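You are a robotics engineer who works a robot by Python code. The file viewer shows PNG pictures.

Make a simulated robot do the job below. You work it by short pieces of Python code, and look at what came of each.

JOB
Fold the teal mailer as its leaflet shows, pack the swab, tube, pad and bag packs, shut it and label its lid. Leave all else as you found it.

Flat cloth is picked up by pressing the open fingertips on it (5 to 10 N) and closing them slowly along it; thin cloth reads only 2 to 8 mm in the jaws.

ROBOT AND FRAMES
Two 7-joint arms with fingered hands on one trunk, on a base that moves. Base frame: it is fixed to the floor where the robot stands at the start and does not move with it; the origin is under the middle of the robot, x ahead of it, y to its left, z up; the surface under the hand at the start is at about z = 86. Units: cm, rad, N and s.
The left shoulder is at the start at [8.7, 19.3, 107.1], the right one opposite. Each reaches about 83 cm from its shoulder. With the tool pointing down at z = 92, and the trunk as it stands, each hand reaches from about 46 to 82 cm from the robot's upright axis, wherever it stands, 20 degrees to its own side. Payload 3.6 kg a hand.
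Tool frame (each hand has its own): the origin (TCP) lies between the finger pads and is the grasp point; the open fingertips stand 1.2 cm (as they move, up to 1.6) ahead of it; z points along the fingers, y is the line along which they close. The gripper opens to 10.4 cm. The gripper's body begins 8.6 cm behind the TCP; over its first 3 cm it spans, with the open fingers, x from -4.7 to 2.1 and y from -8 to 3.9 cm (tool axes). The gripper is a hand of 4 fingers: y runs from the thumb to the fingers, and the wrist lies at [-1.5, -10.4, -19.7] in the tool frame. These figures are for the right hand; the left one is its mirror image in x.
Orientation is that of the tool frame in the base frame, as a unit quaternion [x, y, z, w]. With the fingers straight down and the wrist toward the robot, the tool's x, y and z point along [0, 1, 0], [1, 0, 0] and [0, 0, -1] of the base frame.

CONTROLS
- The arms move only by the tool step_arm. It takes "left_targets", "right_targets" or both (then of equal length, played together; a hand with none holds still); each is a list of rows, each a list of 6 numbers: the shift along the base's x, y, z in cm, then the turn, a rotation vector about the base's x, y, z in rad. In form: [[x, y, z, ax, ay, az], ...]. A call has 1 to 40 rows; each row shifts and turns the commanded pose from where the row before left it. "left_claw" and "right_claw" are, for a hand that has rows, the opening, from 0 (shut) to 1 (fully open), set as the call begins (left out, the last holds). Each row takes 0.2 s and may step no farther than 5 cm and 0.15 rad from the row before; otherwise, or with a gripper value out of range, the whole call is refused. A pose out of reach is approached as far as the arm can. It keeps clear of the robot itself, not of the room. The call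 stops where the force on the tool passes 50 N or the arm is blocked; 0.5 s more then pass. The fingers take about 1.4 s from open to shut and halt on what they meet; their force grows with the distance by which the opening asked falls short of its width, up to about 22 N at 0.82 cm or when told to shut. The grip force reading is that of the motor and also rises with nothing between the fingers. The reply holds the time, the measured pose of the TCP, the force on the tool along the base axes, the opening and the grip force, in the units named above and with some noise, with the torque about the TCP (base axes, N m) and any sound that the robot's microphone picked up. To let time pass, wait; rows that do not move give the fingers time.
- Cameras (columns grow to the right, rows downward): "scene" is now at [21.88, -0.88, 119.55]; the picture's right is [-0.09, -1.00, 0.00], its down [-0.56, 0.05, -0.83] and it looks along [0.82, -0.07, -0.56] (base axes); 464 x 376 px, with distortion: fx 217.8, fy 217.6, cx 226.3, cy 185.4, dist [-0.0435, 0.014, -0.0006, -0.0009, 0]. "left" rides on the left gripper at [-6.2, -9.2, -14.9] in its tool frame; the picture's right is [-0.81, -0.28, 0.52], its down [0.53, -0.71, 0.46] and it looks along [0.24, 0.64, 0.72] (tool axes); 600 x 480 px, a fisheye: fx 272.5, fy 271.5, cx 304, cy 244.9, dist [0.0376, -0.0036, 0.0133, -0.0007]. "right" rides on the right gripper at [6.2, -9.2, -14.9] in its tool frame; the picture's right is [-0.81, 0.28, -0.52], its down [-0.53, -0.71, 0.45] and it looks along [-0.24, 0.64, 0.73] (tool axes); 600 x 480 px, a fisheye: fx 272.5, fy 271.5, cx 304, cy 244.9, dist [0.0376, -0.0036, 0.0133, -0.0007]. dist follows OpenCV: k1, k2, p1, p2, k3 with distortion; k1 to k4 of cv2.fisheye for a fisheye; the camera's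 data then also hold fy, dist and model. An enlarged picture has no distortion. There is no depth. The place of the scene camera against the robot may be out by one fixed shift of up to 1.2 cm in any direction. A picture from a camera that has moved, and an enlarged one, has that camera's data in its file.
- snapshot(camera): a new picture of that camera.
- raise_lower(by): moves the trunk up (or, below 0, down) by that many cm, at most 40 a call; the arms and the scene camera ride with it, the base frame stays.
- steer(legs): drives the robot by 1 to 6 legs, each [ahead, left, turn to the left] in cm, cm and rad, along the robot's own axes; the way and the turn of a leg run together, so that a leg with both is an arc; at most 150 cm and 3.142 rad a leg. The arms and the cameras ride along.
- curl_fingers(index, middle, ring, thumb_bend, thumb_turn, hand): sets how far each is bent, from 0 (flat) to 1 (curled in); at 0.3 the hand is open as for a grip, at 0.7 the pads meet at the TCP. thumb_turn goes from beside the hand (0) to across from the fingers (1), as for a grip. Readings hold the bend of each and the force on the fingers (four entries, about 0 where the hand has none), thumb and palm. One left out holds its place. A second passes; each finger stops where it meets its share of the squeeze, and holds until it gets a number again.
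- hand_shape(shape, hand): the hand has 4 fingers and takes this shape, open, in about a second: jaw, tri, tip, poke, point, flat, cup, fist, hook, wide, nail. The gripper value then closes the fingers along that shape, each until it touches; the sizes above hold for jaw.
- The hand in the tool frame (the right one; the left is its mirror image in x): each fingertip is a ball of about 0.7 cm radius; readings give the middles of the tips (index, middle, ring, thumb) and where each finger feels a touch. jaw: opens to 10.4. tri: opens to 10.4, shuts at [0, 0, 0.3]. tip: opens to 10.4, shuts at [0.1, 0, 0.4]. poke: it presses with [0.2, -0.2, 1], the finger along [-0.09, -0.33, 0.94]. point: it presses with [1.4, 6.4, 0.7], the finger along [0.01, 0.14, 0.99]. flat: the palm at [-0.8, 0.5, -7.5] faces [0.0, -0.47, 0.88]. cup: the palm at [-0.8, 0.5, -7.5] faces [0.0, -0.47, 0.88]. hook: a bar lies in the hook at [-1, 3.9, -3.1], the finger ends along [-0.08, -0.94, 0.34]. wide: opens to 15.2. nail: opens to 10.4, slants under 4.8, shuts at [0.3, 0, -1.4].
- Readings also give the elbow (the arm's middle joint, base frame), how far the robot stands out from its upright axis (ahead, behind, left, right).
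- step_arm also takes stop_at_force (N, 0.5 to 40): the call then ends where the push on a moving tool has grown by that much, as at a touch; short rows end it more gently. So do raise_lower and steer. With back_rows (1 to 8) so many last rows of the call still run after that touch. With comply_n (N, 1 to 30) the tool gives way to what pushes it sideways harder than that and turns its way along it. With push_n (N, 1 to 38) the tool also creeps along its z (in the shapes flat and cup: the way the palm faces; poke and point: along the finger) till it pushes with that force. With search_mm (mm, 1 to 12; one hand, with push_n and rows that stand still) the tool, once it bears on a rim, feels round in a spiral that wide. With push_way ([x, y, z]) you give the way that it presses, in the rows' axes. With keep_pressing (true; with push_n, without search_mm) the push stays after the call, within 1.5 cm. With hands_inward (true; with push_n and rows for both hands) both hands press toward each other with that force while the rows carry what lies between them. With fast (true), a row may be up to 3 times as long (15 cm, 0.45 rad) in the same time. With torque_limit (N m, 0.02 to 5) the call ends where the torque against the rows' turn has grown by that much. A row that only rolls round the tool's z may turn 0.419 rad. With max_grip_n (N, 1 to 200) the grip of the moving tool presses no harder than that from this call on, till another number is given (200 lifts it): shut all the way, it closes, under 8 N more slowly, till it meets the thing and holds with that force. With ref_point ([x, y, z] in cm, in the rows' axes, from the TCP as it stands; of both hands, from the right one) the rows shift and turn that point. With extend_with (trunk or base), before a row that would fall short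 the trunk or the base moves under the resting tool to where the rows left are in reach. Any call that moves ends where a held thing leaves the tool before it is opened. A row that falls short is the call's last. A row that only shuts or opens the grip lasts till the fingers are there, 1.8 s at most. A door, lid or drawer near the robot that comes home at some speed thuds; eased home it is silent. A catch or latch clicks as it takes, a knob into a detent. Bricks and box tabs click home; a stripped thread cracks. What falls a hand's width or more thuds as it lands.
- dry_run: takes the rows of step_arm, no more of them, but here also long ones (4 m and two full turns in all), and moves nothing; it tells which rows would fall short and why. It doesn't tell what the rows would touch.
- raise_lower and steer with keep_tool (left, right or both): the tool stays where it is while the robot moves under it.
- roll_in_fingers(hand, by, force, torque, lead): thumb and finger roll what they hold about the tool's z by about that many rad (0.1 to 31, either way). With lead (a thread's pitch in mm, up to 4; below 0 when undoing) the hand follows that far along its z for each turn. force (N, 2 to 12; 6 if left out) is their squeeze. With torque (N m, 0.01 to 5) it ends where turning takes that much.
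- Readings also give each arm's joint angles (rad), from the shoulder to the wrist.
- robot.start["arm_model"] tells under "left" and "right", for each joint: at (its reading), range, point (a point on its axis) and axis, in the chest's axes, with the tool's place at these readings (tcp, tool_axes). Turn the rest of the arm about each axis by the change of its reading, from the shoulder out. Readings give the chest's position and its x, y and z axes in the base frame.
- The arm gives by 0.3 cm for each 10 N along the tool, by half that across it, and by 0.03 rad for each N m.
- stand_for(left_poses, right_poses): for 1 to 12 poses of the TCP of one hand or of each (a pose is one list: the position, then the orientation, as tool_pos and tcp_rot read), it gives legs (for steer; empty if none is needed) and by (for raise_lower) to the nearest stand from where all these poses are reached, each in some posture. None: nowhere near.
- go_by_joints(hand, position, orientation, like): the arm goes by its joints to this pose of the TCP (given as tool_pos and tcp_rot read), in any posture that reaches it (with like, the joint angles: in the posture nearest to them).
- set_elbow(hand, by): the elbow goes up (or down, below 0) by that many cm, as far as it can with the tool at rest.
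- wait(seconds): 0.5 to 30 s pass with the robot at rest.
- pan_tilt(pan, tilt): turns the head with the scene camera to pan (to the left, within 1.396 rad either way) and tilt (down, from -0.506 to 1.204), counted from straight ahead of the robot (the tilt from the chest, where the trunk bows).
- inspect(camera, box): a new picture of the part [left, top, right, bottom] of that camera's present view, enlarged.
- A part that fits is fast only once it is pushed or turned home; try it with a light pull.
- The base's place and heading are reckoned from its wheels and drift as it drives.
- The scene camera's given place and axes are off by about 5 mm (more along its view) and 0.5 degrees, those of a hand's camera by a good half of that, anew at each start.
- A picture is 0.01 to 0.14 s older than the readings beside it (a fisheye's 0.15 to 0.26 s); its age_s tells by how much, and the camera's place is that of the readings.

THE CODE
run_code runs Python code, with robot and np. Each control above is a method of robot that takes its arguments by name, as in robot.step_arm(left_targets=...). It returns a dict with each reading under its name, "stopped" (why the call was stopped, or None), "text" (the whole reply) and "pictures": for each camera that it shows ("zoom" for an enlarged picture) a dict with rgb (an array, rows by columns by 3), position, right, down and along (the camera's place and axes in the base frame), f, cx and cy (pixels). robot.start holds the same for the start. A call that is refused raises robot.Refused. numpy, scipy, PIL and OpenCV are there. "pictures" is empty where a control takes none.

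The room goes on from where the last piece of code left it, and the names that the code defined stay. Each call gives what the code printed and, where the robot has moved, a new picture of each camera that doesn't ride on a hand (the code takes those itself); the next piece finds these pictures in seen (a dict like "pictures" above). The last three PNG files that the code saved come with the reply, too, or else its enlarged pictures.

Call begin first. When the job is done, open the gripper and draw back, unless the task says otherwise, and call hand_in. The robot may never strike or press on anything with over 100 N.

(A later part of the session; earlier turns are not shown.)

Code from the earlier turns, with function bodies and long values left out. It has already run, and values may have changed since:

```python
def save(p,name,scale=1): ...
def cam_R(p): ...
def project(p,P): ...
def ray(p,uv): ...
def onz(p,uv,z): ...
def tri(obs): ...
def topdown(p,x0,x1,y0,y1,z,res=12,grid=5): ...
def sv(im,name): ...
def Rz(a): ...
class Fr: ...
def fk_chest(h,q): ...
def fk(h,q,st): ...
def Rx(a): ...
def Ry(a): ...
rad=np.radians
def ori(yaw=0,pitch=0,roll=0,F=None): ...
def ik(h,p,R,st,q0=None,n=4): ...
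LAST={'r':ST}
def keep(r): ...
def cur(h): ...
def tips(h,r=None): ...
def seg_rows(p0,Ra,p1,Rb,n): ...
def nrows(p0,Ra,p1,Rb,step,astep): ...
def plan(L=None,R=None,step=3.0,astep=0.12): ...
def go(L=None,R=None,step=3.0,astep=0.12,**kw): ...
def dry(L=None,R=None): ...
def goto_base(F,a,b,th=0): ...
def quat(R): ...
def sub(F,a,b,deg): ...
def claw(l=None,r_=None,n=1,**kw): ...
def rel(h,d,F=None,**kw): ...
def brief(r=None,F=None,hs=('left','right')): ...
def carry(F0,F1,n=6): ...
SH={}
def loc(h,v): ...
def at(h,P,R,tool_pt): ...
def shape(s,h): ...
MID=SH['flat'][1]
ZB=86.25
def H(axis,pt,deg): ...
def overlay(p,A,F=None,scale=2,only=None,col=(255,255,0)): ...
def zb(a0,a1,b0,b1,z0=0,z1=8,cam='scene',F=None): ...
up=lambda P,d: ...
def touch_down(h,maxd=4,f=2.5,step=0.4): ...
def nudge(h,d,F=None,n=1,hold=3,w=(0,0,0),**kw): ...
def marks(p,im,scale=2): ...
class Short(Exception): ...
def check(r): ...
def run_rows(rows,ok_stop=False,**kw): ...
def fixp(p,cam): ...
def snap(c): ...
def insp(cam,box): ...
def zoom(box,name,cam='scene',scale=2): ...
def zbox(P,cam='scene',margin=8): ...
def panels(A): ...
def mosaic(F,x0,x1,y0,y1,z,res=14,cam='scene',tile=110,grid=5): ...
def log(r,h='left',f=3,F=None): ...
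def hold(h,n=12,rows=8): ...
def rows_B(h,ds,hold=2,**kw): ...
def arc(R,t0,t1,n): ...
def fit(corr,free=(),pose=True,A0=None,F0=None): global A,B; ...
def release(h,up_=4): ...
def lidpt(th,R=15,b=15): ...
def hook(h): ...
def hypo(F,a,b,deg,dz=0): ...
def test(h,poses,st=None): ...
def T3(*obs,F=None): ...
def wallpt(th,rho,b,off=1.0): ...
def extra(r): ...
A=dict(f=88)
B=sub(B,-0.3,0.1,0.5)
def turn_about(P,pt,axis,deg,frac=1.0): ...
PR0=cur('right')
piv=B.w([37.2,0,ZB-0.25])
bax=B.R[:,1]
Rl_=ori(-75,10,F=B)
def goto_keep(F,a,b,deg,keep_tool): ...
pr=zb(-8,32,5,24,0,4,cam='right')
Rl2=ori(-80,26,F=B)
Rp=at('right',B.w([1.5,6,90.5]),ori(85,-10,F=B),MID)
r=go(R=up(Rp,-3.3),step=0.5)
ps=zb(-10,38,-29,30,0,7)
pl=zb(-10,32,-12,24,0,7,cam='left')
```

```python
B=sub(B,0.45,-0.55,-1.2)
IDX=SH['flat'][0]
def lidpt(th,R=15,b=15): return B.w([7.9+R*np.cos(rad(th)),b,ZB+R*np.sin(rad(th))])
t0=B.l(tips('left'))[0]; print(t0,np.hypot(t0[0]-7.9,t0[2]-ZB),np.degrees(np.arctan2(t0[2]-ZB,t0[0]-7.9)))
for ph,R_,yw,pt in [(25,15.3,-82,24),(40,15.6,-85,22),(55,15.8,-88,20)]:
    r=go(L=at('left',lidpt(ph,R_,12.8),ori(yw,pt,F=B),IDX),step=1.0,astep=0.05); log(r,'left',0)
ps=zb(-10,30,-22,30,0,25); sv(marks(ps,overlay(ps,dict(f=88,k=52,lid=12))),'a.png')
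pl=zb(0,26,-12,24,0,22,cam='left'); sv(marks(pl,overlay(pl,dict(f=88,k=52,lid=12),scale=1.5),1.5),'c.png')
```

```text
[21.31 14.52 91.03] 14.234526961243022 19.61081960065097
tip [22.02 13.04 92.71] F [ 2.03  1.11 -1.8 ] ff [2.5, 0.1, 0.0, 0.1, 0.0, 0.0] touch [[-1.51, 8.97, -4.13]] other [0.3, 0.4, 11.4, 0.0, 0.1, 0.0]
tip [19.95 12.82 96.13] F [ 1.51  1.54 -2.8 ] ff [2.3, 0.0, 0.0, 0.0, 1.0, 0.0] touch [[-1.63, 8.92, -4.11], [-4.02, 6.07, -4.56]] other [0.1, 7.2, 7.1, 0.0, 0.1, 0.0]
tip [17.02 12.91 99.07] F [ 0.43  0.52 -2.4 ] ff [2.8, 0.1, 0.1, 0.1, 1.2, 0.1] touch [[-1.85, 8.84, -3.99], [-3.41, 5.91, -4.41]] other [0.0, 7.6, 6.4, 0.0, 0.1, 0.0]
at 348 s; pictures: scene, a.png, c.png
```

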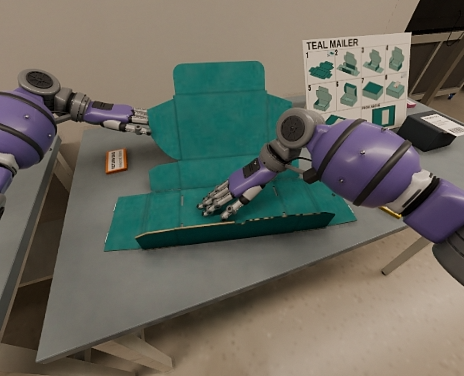

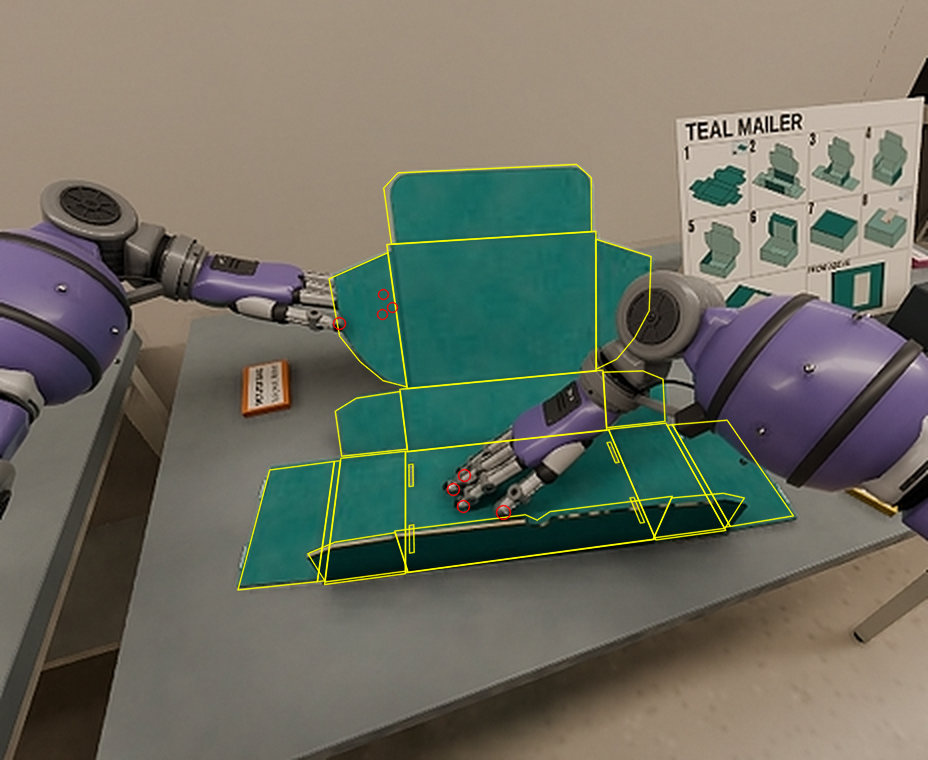

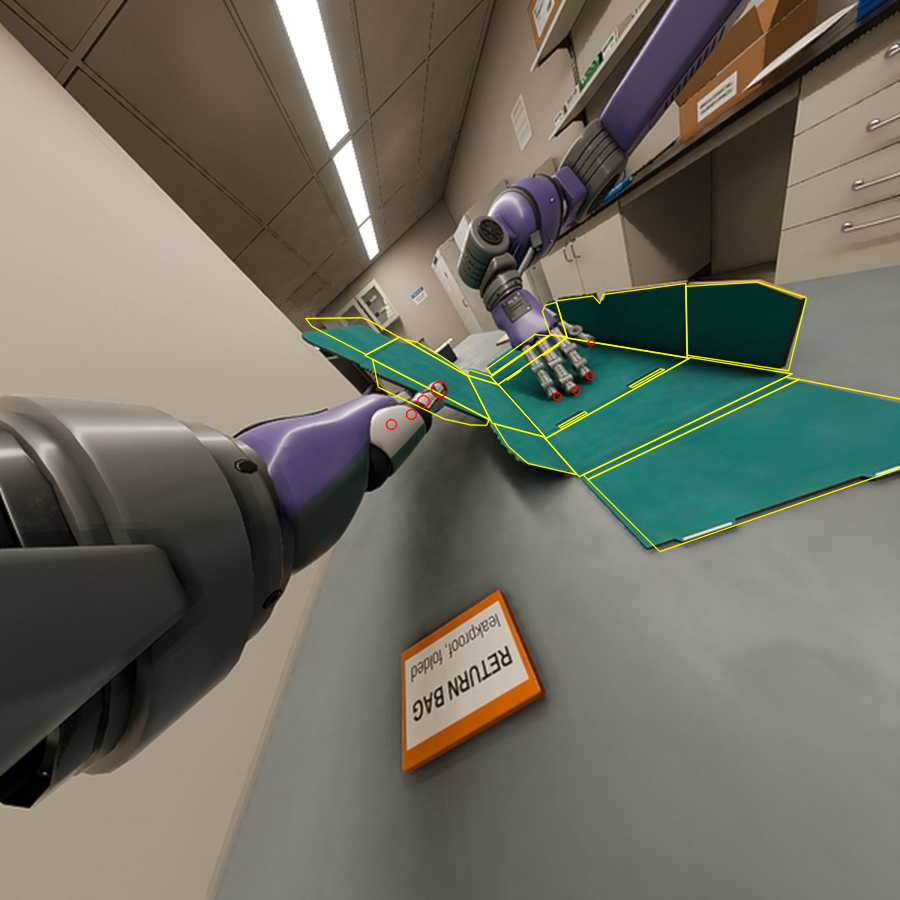

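```python
for ph,R_,yw,pt in [(70,15.8,-90,18),(80,15.8,-90,16),(88,15.8,-90,15)]:
    r=go(L=at('left',lidpt(ph,R_,13.7),ori(yw,pt,F=B),IDX),step=1.0,astep=0.05); log(r,'left',0); print(np.array(r['right_wrist_force'])@B.R)
ps=zb(-10,20,-22,30,0,30); sv(marks(ps,overlay(ps,dict(f=88,k=85,lid=12))),'a.png')
pl=zb(-5,16,-12,24,0,28,cam='left'); sv(marks(pl,overlay(pl,dict(f=88,k=85,lid=12),scale=1.5),1.5),'c.png')
```

```text
tip [ 13.53  13.82 100.58] F [ 2.77  0.67 -0.2 ] ff [2.0, 0.0, 0.1, 0.0, 0.0, 0.1] touch [[-1.53, 9.98, -2.24]] other [0.0, 6.3, 8.3, 0.0, 0.0, 0.0]
[-1.4  -3.78 15.1 ]
tip [ 10.6   13.73 102.2 ] F [ 2.53  0.45 -1.  ] ff [1.7, 0.0, 0.0, 0.0, 0.0, 0.0] touch [[-1.74, 10.08, -2.77]] other [0.1, 9.0, 6.2, 0.0, 0.0, 0.0]
[-1.03 -2.63 15.9 ]
tip [  8.56  13.68 102.17] F [1.32 0.47 0.4 ] ff [1.4, 0.0, 0.0, 0.1, 0.0, 0.0] touch [[-1.68, 10.22, -2.56]] other [0.0, 5.0, 8.4, 0.0, 0.0, 0.0]
[-0.08 -3.31 13.9 ]
at 351 s; pictures: scene, a.png, c.png
```

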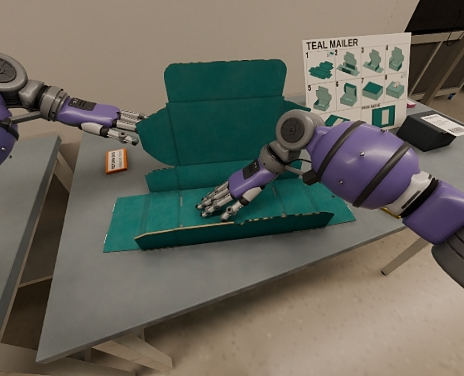

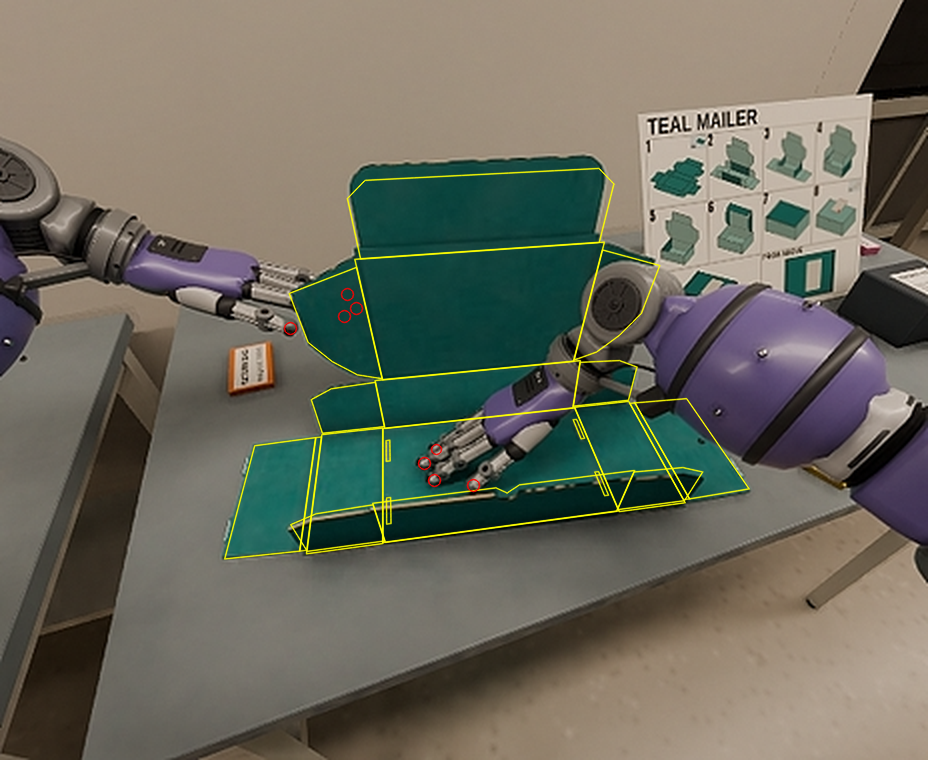

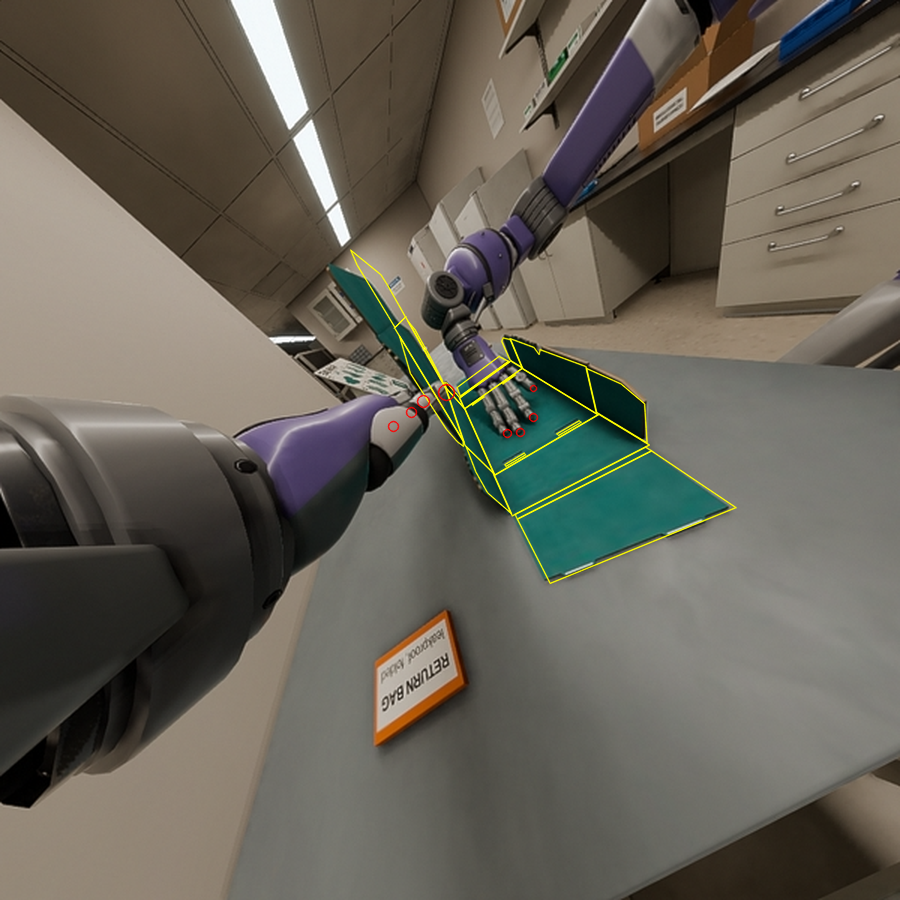

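```python
Rl3=ori(-90,15,F=B)
for ph in (96,):
    r=go(L=at('left',lidpt(ph,15.8,13.7),Rl3,IDX),step=1.0,astep=0.05); log(r,'left',0); print(np.array(r['right_wrist_force'])@B.R)
for ph in (85,72,62,54,46):
    r=go(L=at('left',lidpt(ph,15.8,13.7),ori(-87,17,F=B),IDX),step=1.0,astep=0.05); log(r,'left',0)
    if max(r['left_finger forces'])<0.25: break
print(ph)
release('right',5)
go(R=[at('right',B.w([0,-8,97]),ori(75,-10,F=B),MID),(B.w([0,-25,100]),ori(35,0,F=B))])
shape('jaw','right'); claw(r_=0.75)
ps=zb(-10,30,-29,30,0,30); sv(marks(ps,overlay(ps,dict(f=88,k=50,lid=0))),'a.png')
pl=zb(-5,26,-12,24,0,28,cam='left'); sv(marks(pl,overlay(pl,dict(f=88,k=50,lid=0),scale=1.5),1.5),'c.png')
```

```text
tip [  6.31  13.81 101.81] F [ 1.44  0.96 -0.4 ] ff [1.5, 0.0, 0.0, 0.1, 0.1, 0.0] touch [[-1.61, 9.96, -2.26]] other [0.0, 8.7, 6.1, 0.1, 0.0, 0.1]
[-0.24 -2.18 14.4 ]
tip [  9.13  13.69 102.01] F [0.92 0.4  0.4 ] ff [0.9, 0.1, 0.0, 0.0, 0.0, 0.0] touch [[-1.8, 9.73, -2.54]] other [0.1, 9.6, 4.6, 0.1, 0.0, 0.1]
tip [ 13.03  13.68 101.39] F [ 0.17 -0.14  0.3 ] ff [0.5, 0.0, 0.0, 0.0, 0.1, 0.0] touch [[-1.88, 8.57, -3.75]] other [0.1, 8.9, 4.9, 0.0, 0.1, 0.0]
tip [ 15.25  13.57 100.22] F [ 0.57 -0.3   0.3 ] ff [0.4, 0.0, 0.1, 0.0, 0.0, 0.0] touch None other [0.0, 9.9, 4.2, 0.1, 0.0, 0.0]
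tip [17.55 13.84 98.59] F [-0.02 -0.45  0.3 ] ff [0.1, 0.0, 0.0, 0.0, 0.1, 0.0] touch None other [0.0, 10.5, 3.4, 0.1, 0.0, 0.0]
54
at 365 s; pictures: scene, a.png, c.png
```

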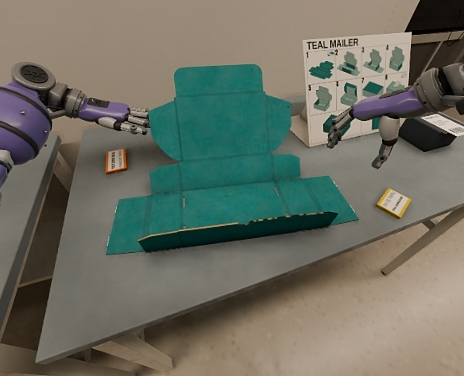

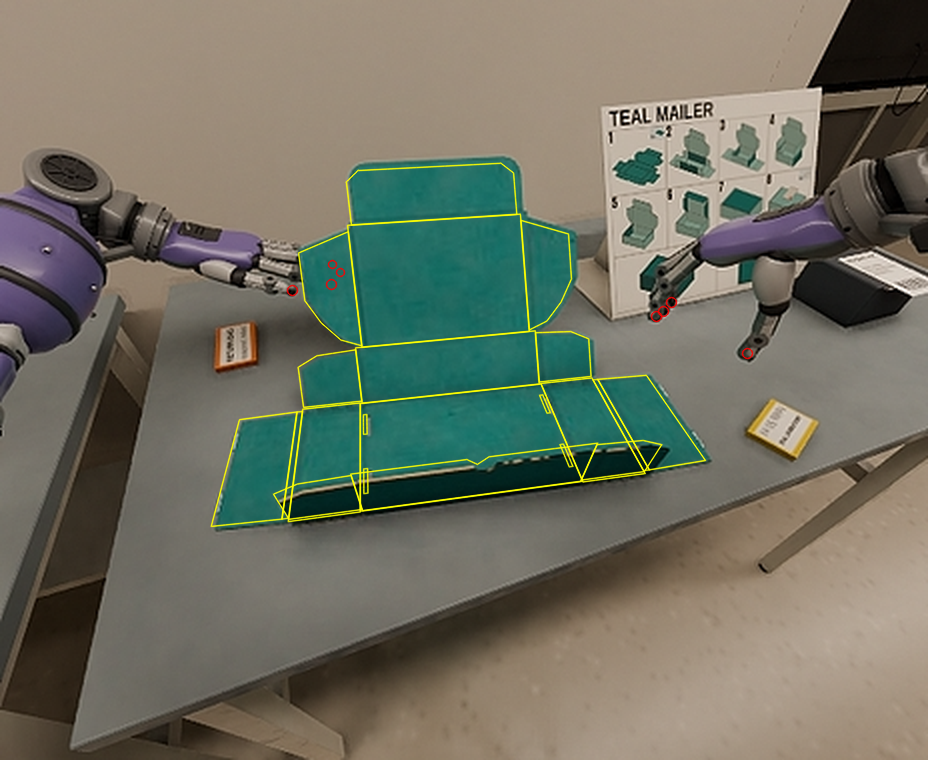

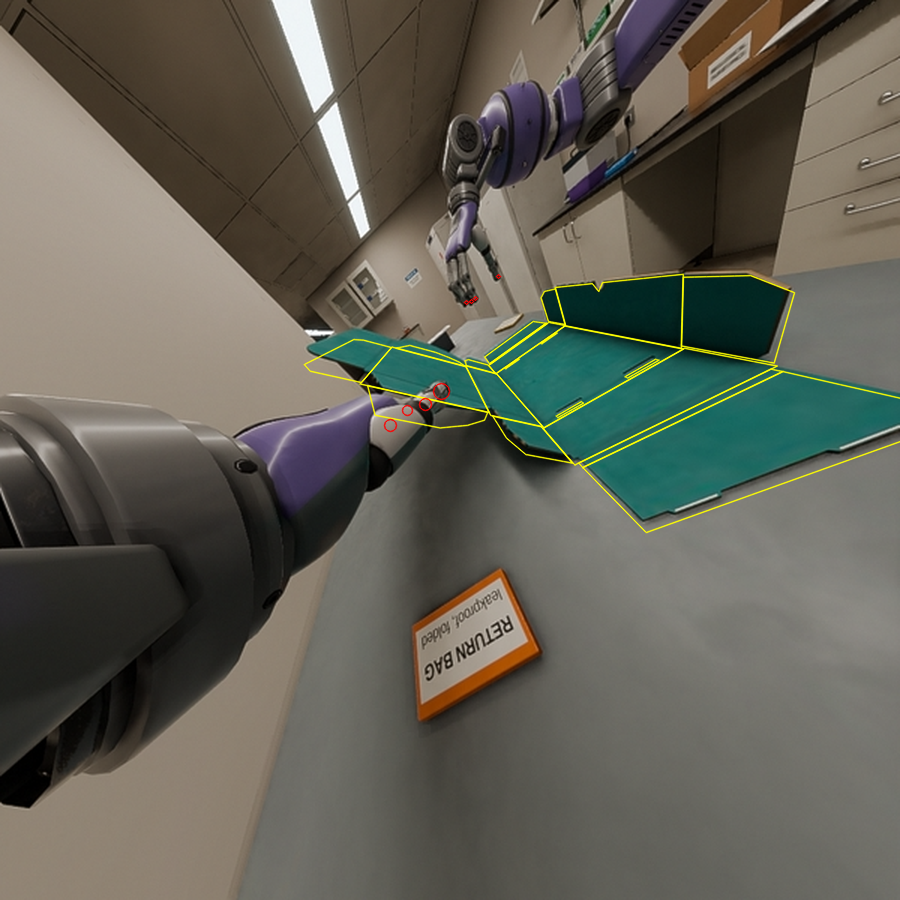

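```python
B=sub(B,-0.2,-0.3,0)
Rp=(B.w([0,-24,89.5]),ori(22,0,F=B))
go(R=[up(Rp,4),Rp]); touch_down('right'); hold('right',16); print(B.l(tips('right')))
for ph in (70,85,100,112):
    r=go(L=at('left',lidpt(ph,15.6,13.2),ori(-92,15,F=B),IDX),step=1.0,astep=0.05); log(r,'left',0)
ps=zb(-10,20,-29,30,0,30); sv(marks(ps,overlay(ps,dict(f=85,k=105,lid=12))),'a.png')
pl=zb(-10,12,-12,24,0,28,cam='left'); sv(marks(pl,overlay(pl,dict(f=85,k=105,lid=12),scale=1.5),1.5),'c.png')
pr=zb(-10,12,-20,10,0,22,cam='right'); sv(marks(pr,overlay(pr,dict(f=85,k=105,lid=12),scale=1.5),1.5),'b.png')
```

```text
hold right [0.0, 12.4, 0.1, 0.0, 4.4, 0.1] [-3.6, 2.1, 16.6]
[[  4.44 -21.61  87.16]
 [  4.89 -23.24  87.1 ]
 [  5.69 -24.61  87.55]
 [ -4.13 -25.74  87.09]]
tip [ 13.54  13.13 101.1 ] F [ 0.91  1.16 -0.2 ] ff [0.8, 0.1, 0.1, 0.1, 0.1, 0.0] touch [[-1.74, 8.67, -3.82]] other [0.0, 12.6, 0.0, 0.0, 4.7, 0.1]
tip [  9.3   13.28 101.55] F [ 0.26 -0.1  -0.5 ] ff [1.1, 0.0, 0.0, 0.0, 0.0, 0.0] touch [[-1.73, 9.93, -2.41]] other [0.0, 9.5, 0.0, 0.1, 5.8, 0.1]
tip [  5.41  13.13 101.8 ] F [ 1.33  0.69 -0.4 ] ff [1.3, 0.1, 0.1, 0.0, 0.0, 0.0] touch [[-1.68, 9.89, -2.36]] other [0.0, 12.3, 0.0, 0.1, 3.2, 0.0]
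tip [  2.11  13.32 100.55] F [0.43 0.52 0.  ] ff [1.2, 0.0, 0.0, 0.0, 0.0, 0.0] touch [[-1.76, 9.71, -2.1]] other [6.0, 4.9, 0.0, 0.1, 4.9, 0.0]
at 378 s; pictures: scene, a.png, c.png, b.png
```

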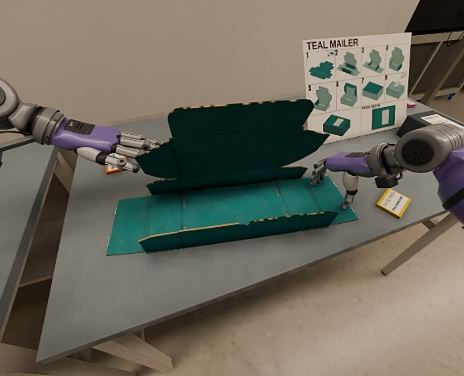

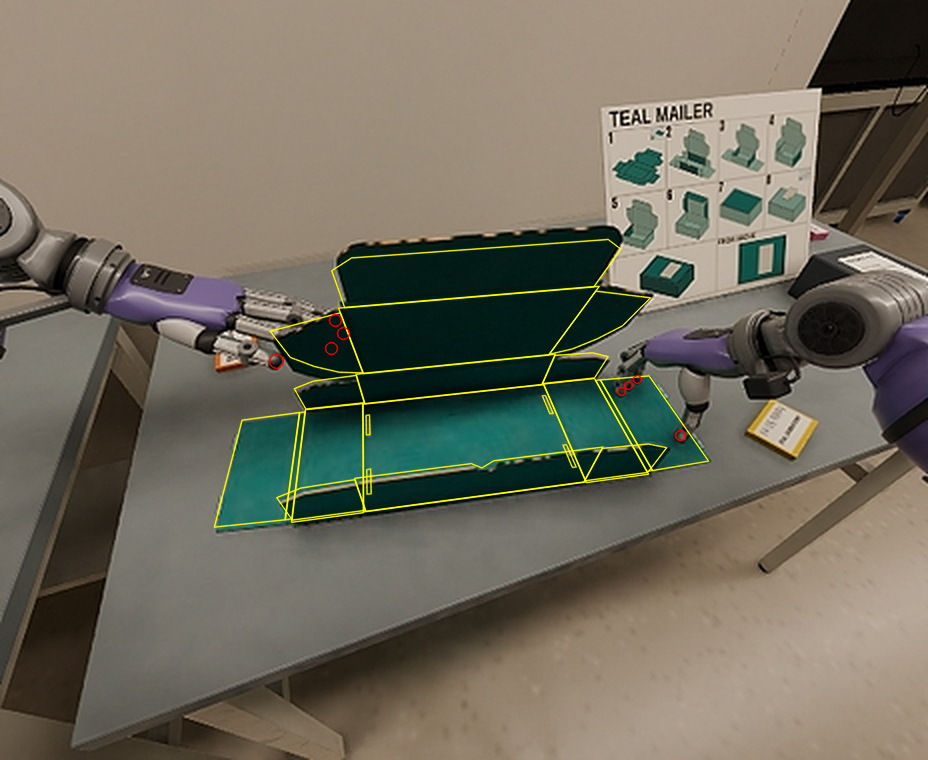

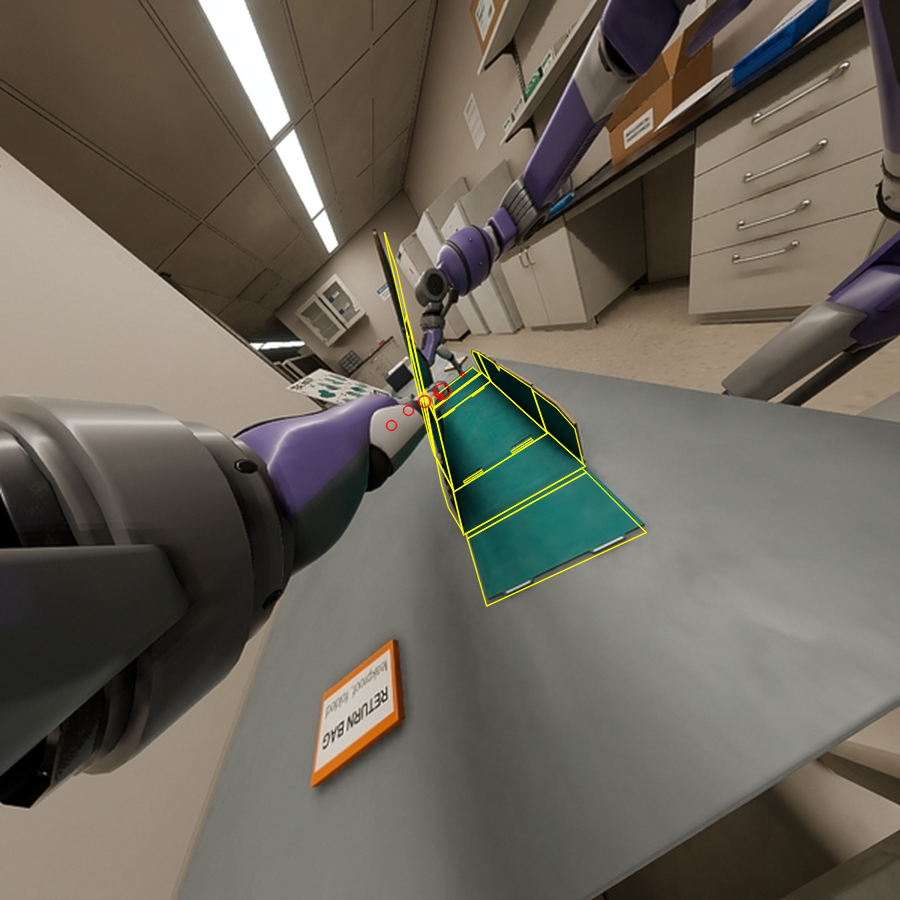

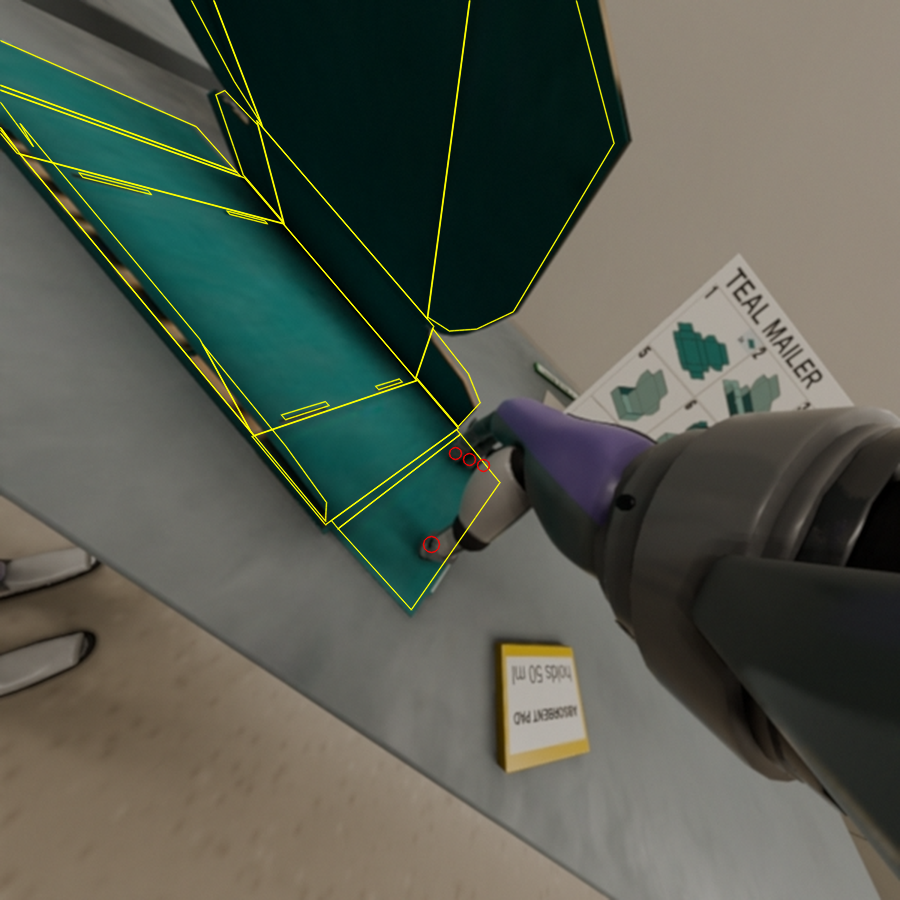

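```python
for ph in (121,129):
    r=go(L=at('left',lidpt(ph,15.5,13.2),ori(-92,15,F=B),IDX),step=1.0,astep=0.05); log(r,'left',0)
keep(robot.wait(seconds=1))
pl=zb(-15,12,-12,24,0,28,cam='left'); sv(marks(pl,overlay(pl,dict(f=85,k=121,lid=11),scale=1.5),1.5),'b.png')
for ph in (115,102,92,84,76):
    r=go(L=at('left',lidpt(ph,15.6,13.2),ori(-90,15,F=B),IDX),step=1.0,astep=0.05); log(r,'left',0)
go(L=at('left',lidpt(76,15.6,24),ori(-85,15,F=B),IDX))
go(L=at('left',B.w([0,24,98]),ori(-85,10,F=B),IDX))
keep(robot.wait(seconds=3))
A=dict(f=85,k=85,lid=4)
ps=zb(-10,20,-29,30,0,30); sv(marks(ps,overlay(ps,A)),'a.png')
pl=zb(-10,12,-12,24,0,28,cam='left'); sv(marks(pl,overlay(pl,A,scale=1.5),1.5),'c.png')
```

```text
tip [-0.14 13.07 99.95] F [0.22 1.74 1.5 ] ff [1.8, 0.1, 0.0, 0.0, 0.4, 0.0] touch [[-1.76, 9.94, -2.57]] other [2.6, 7.6, 0.0, 0.0, 4.3, 0.0]
tip [-1.79 13.21 98.35] F [0.61 0.6  1.9 ] ff [2.7, 0.1, 0.0, 0.1, 1.6, 0.1] touch [[-1.51, 9.71, -2.15], [-4.08, 6.35, -4.52]] other [2.9, 8.0, 0.0, 0.0, 4.4, 0.0]
tip [  1.26  13.39 100.13] F [0.73 0.32 0.1 ] ff [0.0, 0.0, 0.1, 0.1, 0.6, 0.1] touch [[-4.06, 6.31, -4.47]] other [2.7, 8.0, 0.0, 0.0, 5.0, 0.0]
tip [  4.87  13.03 101.45] F [ 0.41  0.07 -0.3 ] ff [0.3, 0.1, 0.0, 0.1, 0.0, 0.0] touch None other [2.8, 8.3, 0.0, 0.1, 4.6, 0.0]
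tip [  7.34  13.14 101.75] F [ 0.03 -0.31  1.  ] ff [0.1, 0.0, 0.1, 0.1, 0.1, 0.1] touch None other [2.8, 8.3, 0.0, 0.1, 4.5, 0.1]
tip [  9.58  13.46 101.81] F [-1.2   0.24 -0.3 ] ff [0.0, 0.0, 0.0, 0.0, 0.1, 0.0] touch None other [2.6, 7.9, 0.1, 0.0, 4.8, 0.1]
tip [ 11.7   13.13 101.18] F [ 0.55  0.24 -1.3 ] ff [0.1, 0.1, 0.1, 0.0, 0.1, 0.0] touch None other [2.7, 8.3, 0.0, 0.0, 4.6, 0.0]
at 393 s; pictures: scene, b.png, a.png, c.png
```

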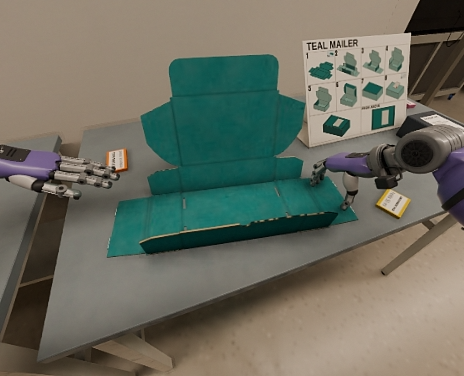

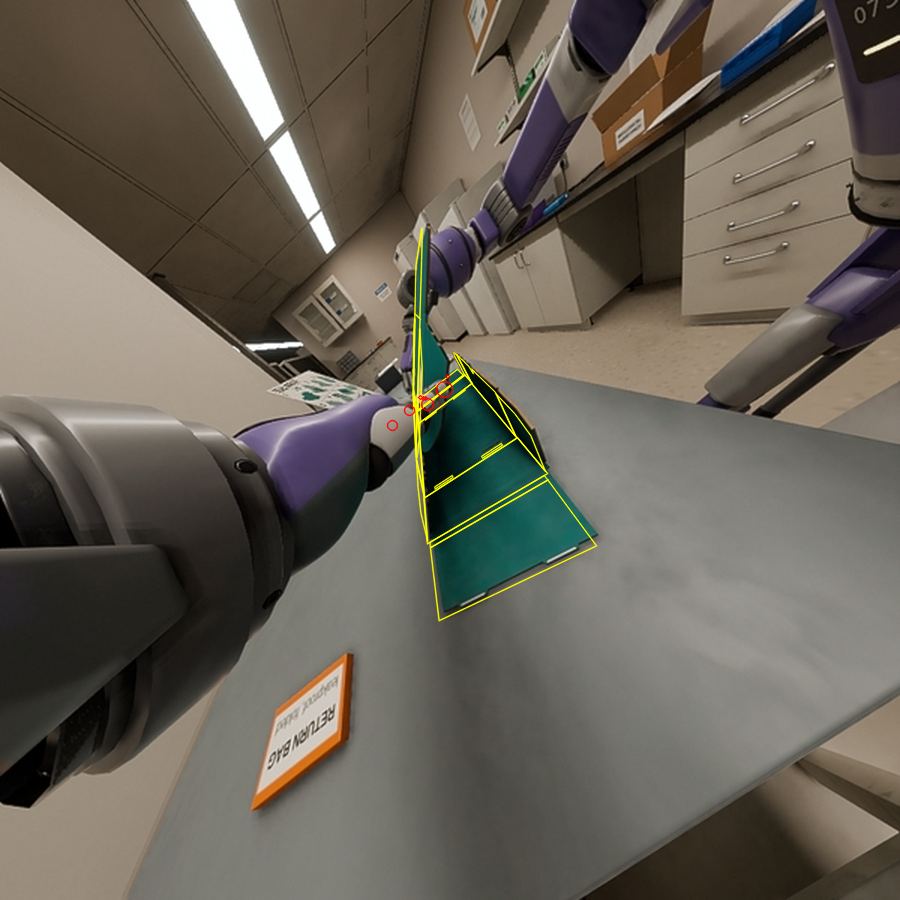

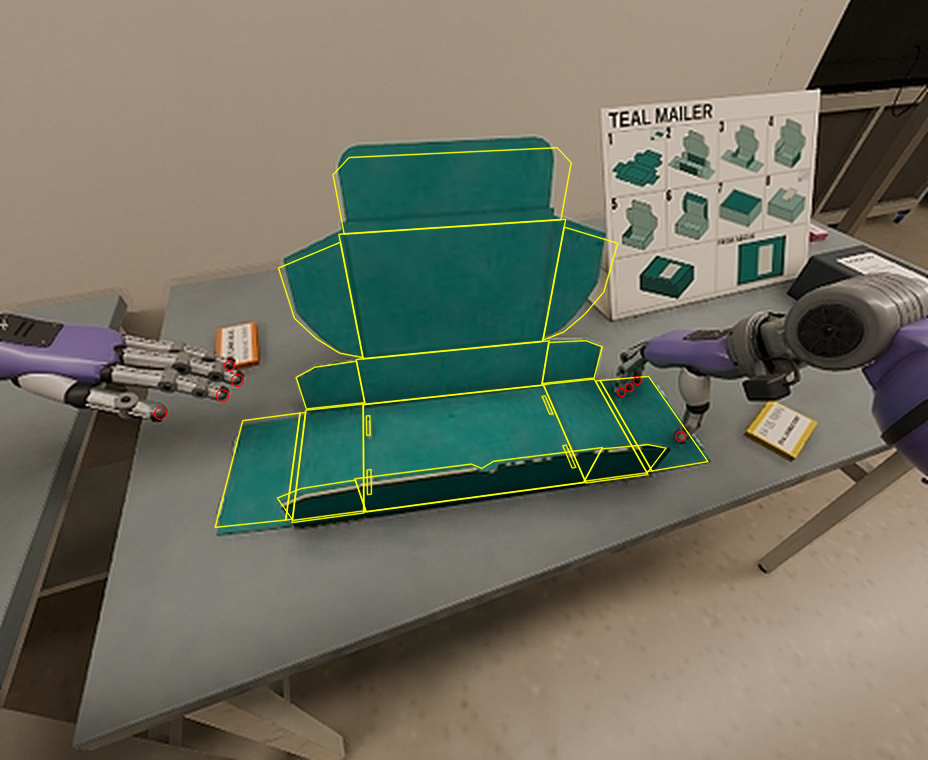

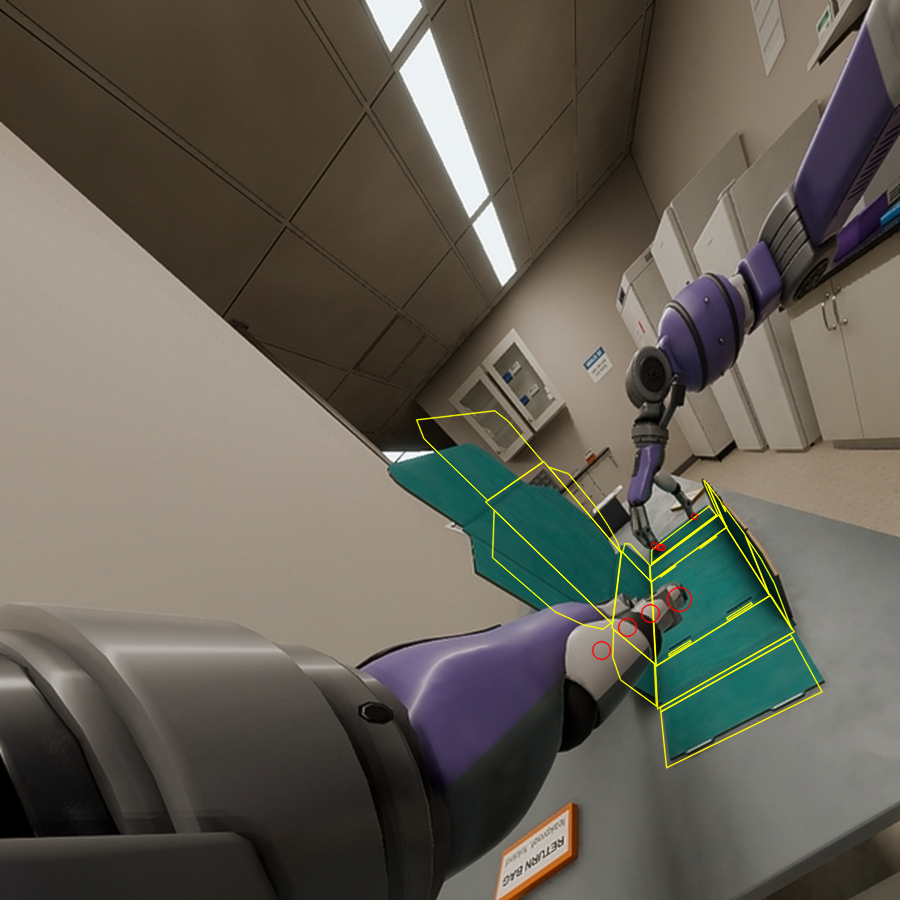

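```python
go(L=at('left',B.w([0,28,104]),ori(-85,-5,F=B),IDX))
pl=zb(-10,12,-14,22,0,10,cam='left'); sv(overlay(pl,A,scale=1.5,only=['base']),'c.png')
pl2=zb(5,14,-14,20,7,30,cam='left'); sv(overlay(pl2,A,scale=1.5,only=['base']),'b.png')
ps=zb(-10,12,-29,29,0,16); sv(overlay(ps,A,only=['base']),'a.png')
```

```text
at 395 s; pictures: scene, c.png, b.png, a.png
```

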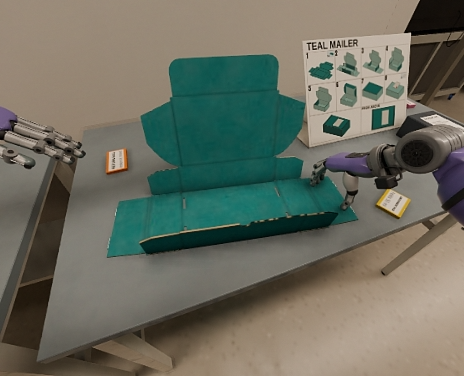

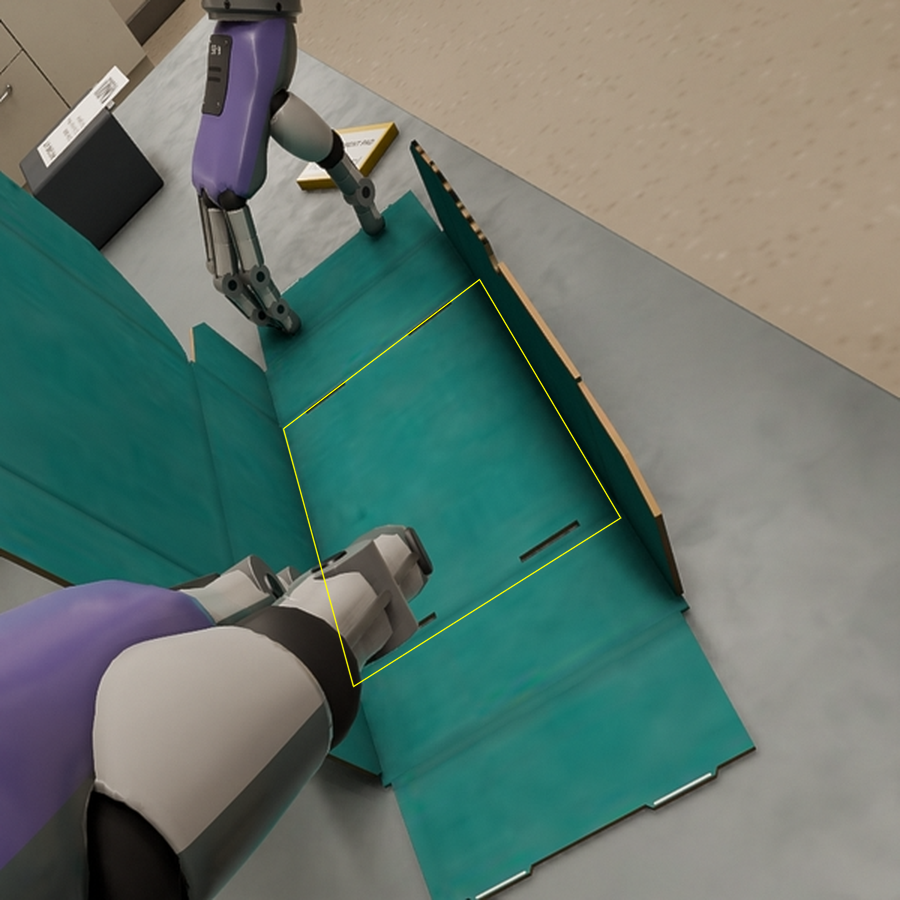

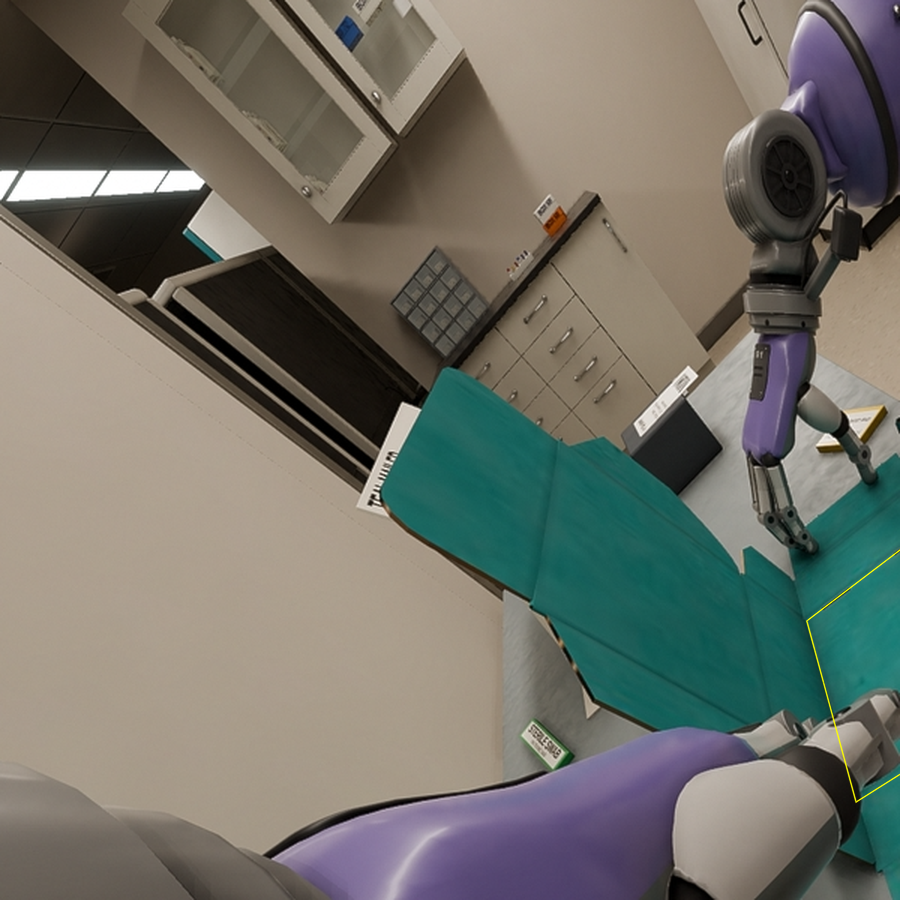

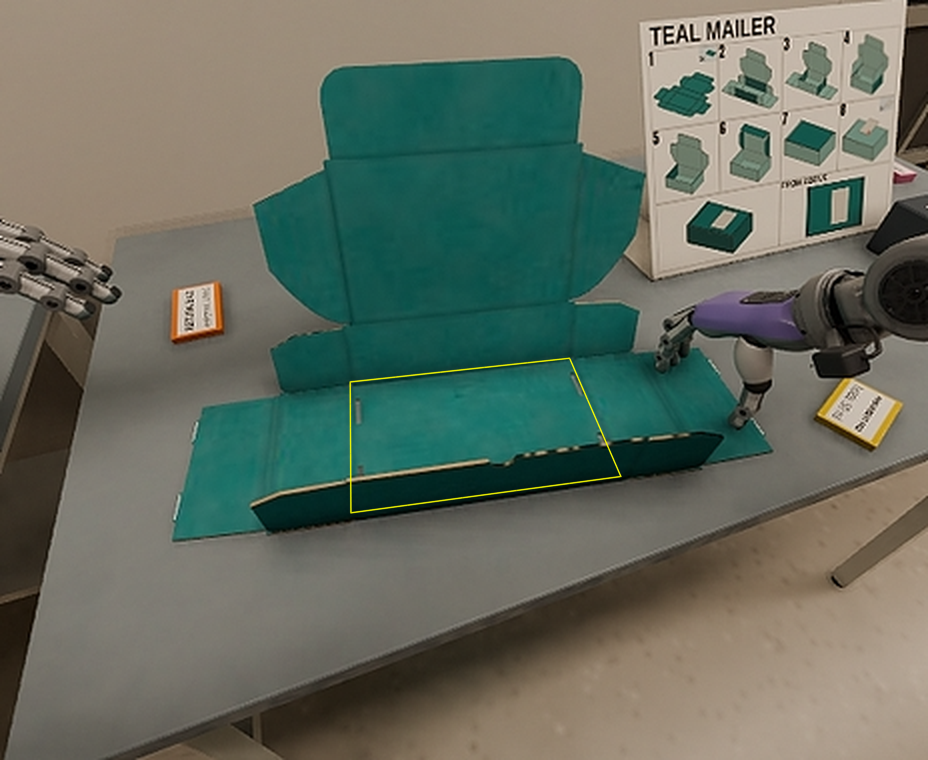

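```python
fit([(ps,2,'iL',1,(173,540)),(ps,2,'iL',2,(203,407)),(ps,2,'iR',1,(773,451)),(ps,2,'slotL1',(4.25,11.87),(358,410)),(ps,2,'slotL1',(4.25,-11.87),(577,384)),
     (ps,2,'feL',2,(252,506)),(ps,2,'feR',2,(724,435)),(ps,2,'keL',2,(271,349)),(ps,2,'keR',2,(636,308)),(ps,2,'lid',2,(324,160)),(ps,2,'lid',1,(583,144)),
     (pl,1.5,'iL',1,(753,746)),(pl,1.5,'slotL1',(-4.25,11.87),(549,541)),(pl,1.5,'feL',2,(656,517)),(pl,1.5,'f',5,(575,378)),(pl,1.5,'keR',2,(205,323)),(pl,1.5,'feR',2,(411,146)),
     (pl2,1.5,'lid',2,(530,602)),(pl2,1.5,'lid',1,(559,440))],free=['f','k','lid'])
```

```text
shift [-0.14 -0.44  0.88] {'f': np.float64(84.7), 'k': np.float64(78.2), 'lid': np.float64(-0.0)} res 6.4
B in T [ 16.4  -39.07] -9.8
at 395 s; pictures: none, as the robot has not moved
```

```python
release('right',5)
go(R=(B.w([-6,-26,100]),ori(40,0,F=B)),L=at('left',B.w([-4,24,100]),ori(-70,0,F=B),IDX))
def probe(h):
    shape('point',h); keep(robot.curl_fingers(hand=h,index=0.0)); r=keep(robot.wait(seconds=1)); print(r[h+'_fingertips'],r[h+'_bend']); return loc(h,r[h+'_fingertips'][0])
PB=probe('left')
def earpt(s,d,ang,rho=6.0,z=3.5,off=1.0,wall=90):
    "s:+1 left,-1 right; d:+1 rear,-1 front"
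    t=rad(ang); u=rho*np.sin(t)-off*np.cos(t); w=rho*np.cos(t)+off*np.sin(t)
    f=rad(wall)
    return B.w([d*(7.9+z*np.cos(f)-u*np.sin(f)),s*(12.1+w),ZB+z*np.sin(f)+u*np.cos(f)])
for aa in (-47,-50):
    st=hypo(B,aa,0,0)
    test('left',[at('left',earpt(1,d,a_,wall=w),ori(y,0,F=B),PB) for d,a_,w,y in [(1,-15,78,-80),(1,60,78,-85),(1,130,78,-90),(-1,-15,85,-80),(-1,130,85,-80)]],st)
    test('right',[(B.w([-1,-4,87.3]),ori(80,0,F=B)),(B.w([-8.2,6,90.5]),ori(0,0,F=B))],st)
```

```text
[[-1.17, 9.17, -1.89], [0.96, -0.66, -5.73], [2.52, -0.92, -6.27], [-1.79, 3.12, -2.61]] [0.03, 1.0, 1.0, 0.99, 0.87]
left [10.65 26.87 87.26] ok 0.50 [ 1.46  0.74 -0.72  1.11  1.6  -1.5  -1.24]
left [ 4.4  25.2  88.76] ok 0.58 [ 1.39  0.94 -0.81  1.47  1.75 -1.42 -1.13]
left [ 4.67 18.18 88.87] ok 0.63 [ 1.49  0.84 -0.95  1.52  1.74 -1.38 -1.05]
left [-11.15  26.87  87.63] ok 0.41 [ 1.04  1.53 -0.85  2.11  1.96 -0.94 -1.06]
left [-3.43 18.24 88.3 ] ok 0.55 [ 1.25  1.08 -0.84  1.96  1.65 -1.18 -0.73]
right [-1.  -4.  87.3] ok 0.62 [ 1.52  0.74 -1.18  1.89  1.43 -1.09 -0.39]
right [-8.2  6.  90.5] ok 0.18 [ 1.88  0.21 -1.66  2.2   0.75 -1.83  1.92]
left [10.65 26.87 87.26] ok 0.48 [ 1.57  0.63 -0.73  0.87  1.56 -1.53 -1.34]
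left [ 4.4  25.2  88.76] ok 0.55 [ 1.47  0.85 -0.84  1.31  1.73 -1.46 -1.19]
left [ 4.67 18.18 88.87] ok 0.60 [ 1.55  0.76 -0.98  1.35  1.74 -1.41 -1.12]
left [-11.15  26.87  87.63] ok 0.51 [ 1.11  1.42 -0.84  2.    1.91 -1.04 -1.04]
left [-3.43 18.24 88.3 ] ok 0.67 [ 1.33  1.01 -0.88  1.84  1.66 -1.21 -0.78]
right [-1.  -4.  87.3] ok 0.75 [ 1.54  0.68 -1.17  1.76  1.47 -1.11 -0.47]
right [-8.2  6.  90.5] ok 0.18 [ 1.79  0.24 -1.55  2.12  0.68 -1.83  1.75]
at 402 s; pictures: scene
```

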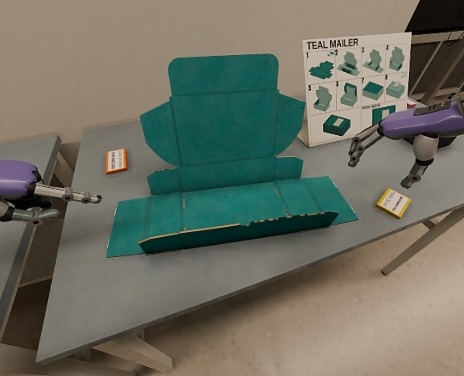

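```python
goto_keep(B,-50,0,0,'both'); keep(robot.pan_tilt(pan=0,tilt=0.8)); brief(F=B)
ps=zb(-10,14,-29,29,0,20); sv(overlay(ps,A),'a.png')
```

```text
>> cut short : leg 2
base at [-49.91  -0.31] -5.853213236420492 None
L tcp [-6.64 33.62 97.42] F [-0.35  0.07 -0.9 ] w 5.05 ff [0.0, 0.0, 0.1, 0.0, 0.0, 0.0] q [ 0.34  1.31  0.39  1.84  1.89 -1.46 -0.9 ]
R tcp [ -6.17 -26.07  99.91] F [ 0.62 -0.18  0.4 ] w 7.77 ff [0.0, 0.0, 0.0, 0.0, 0.1, 0.0] q [ 1.62  1.26 -0.97  2.12  1.54 -1.14  0.01]
at 409 s; pictures: scene, a.png
```

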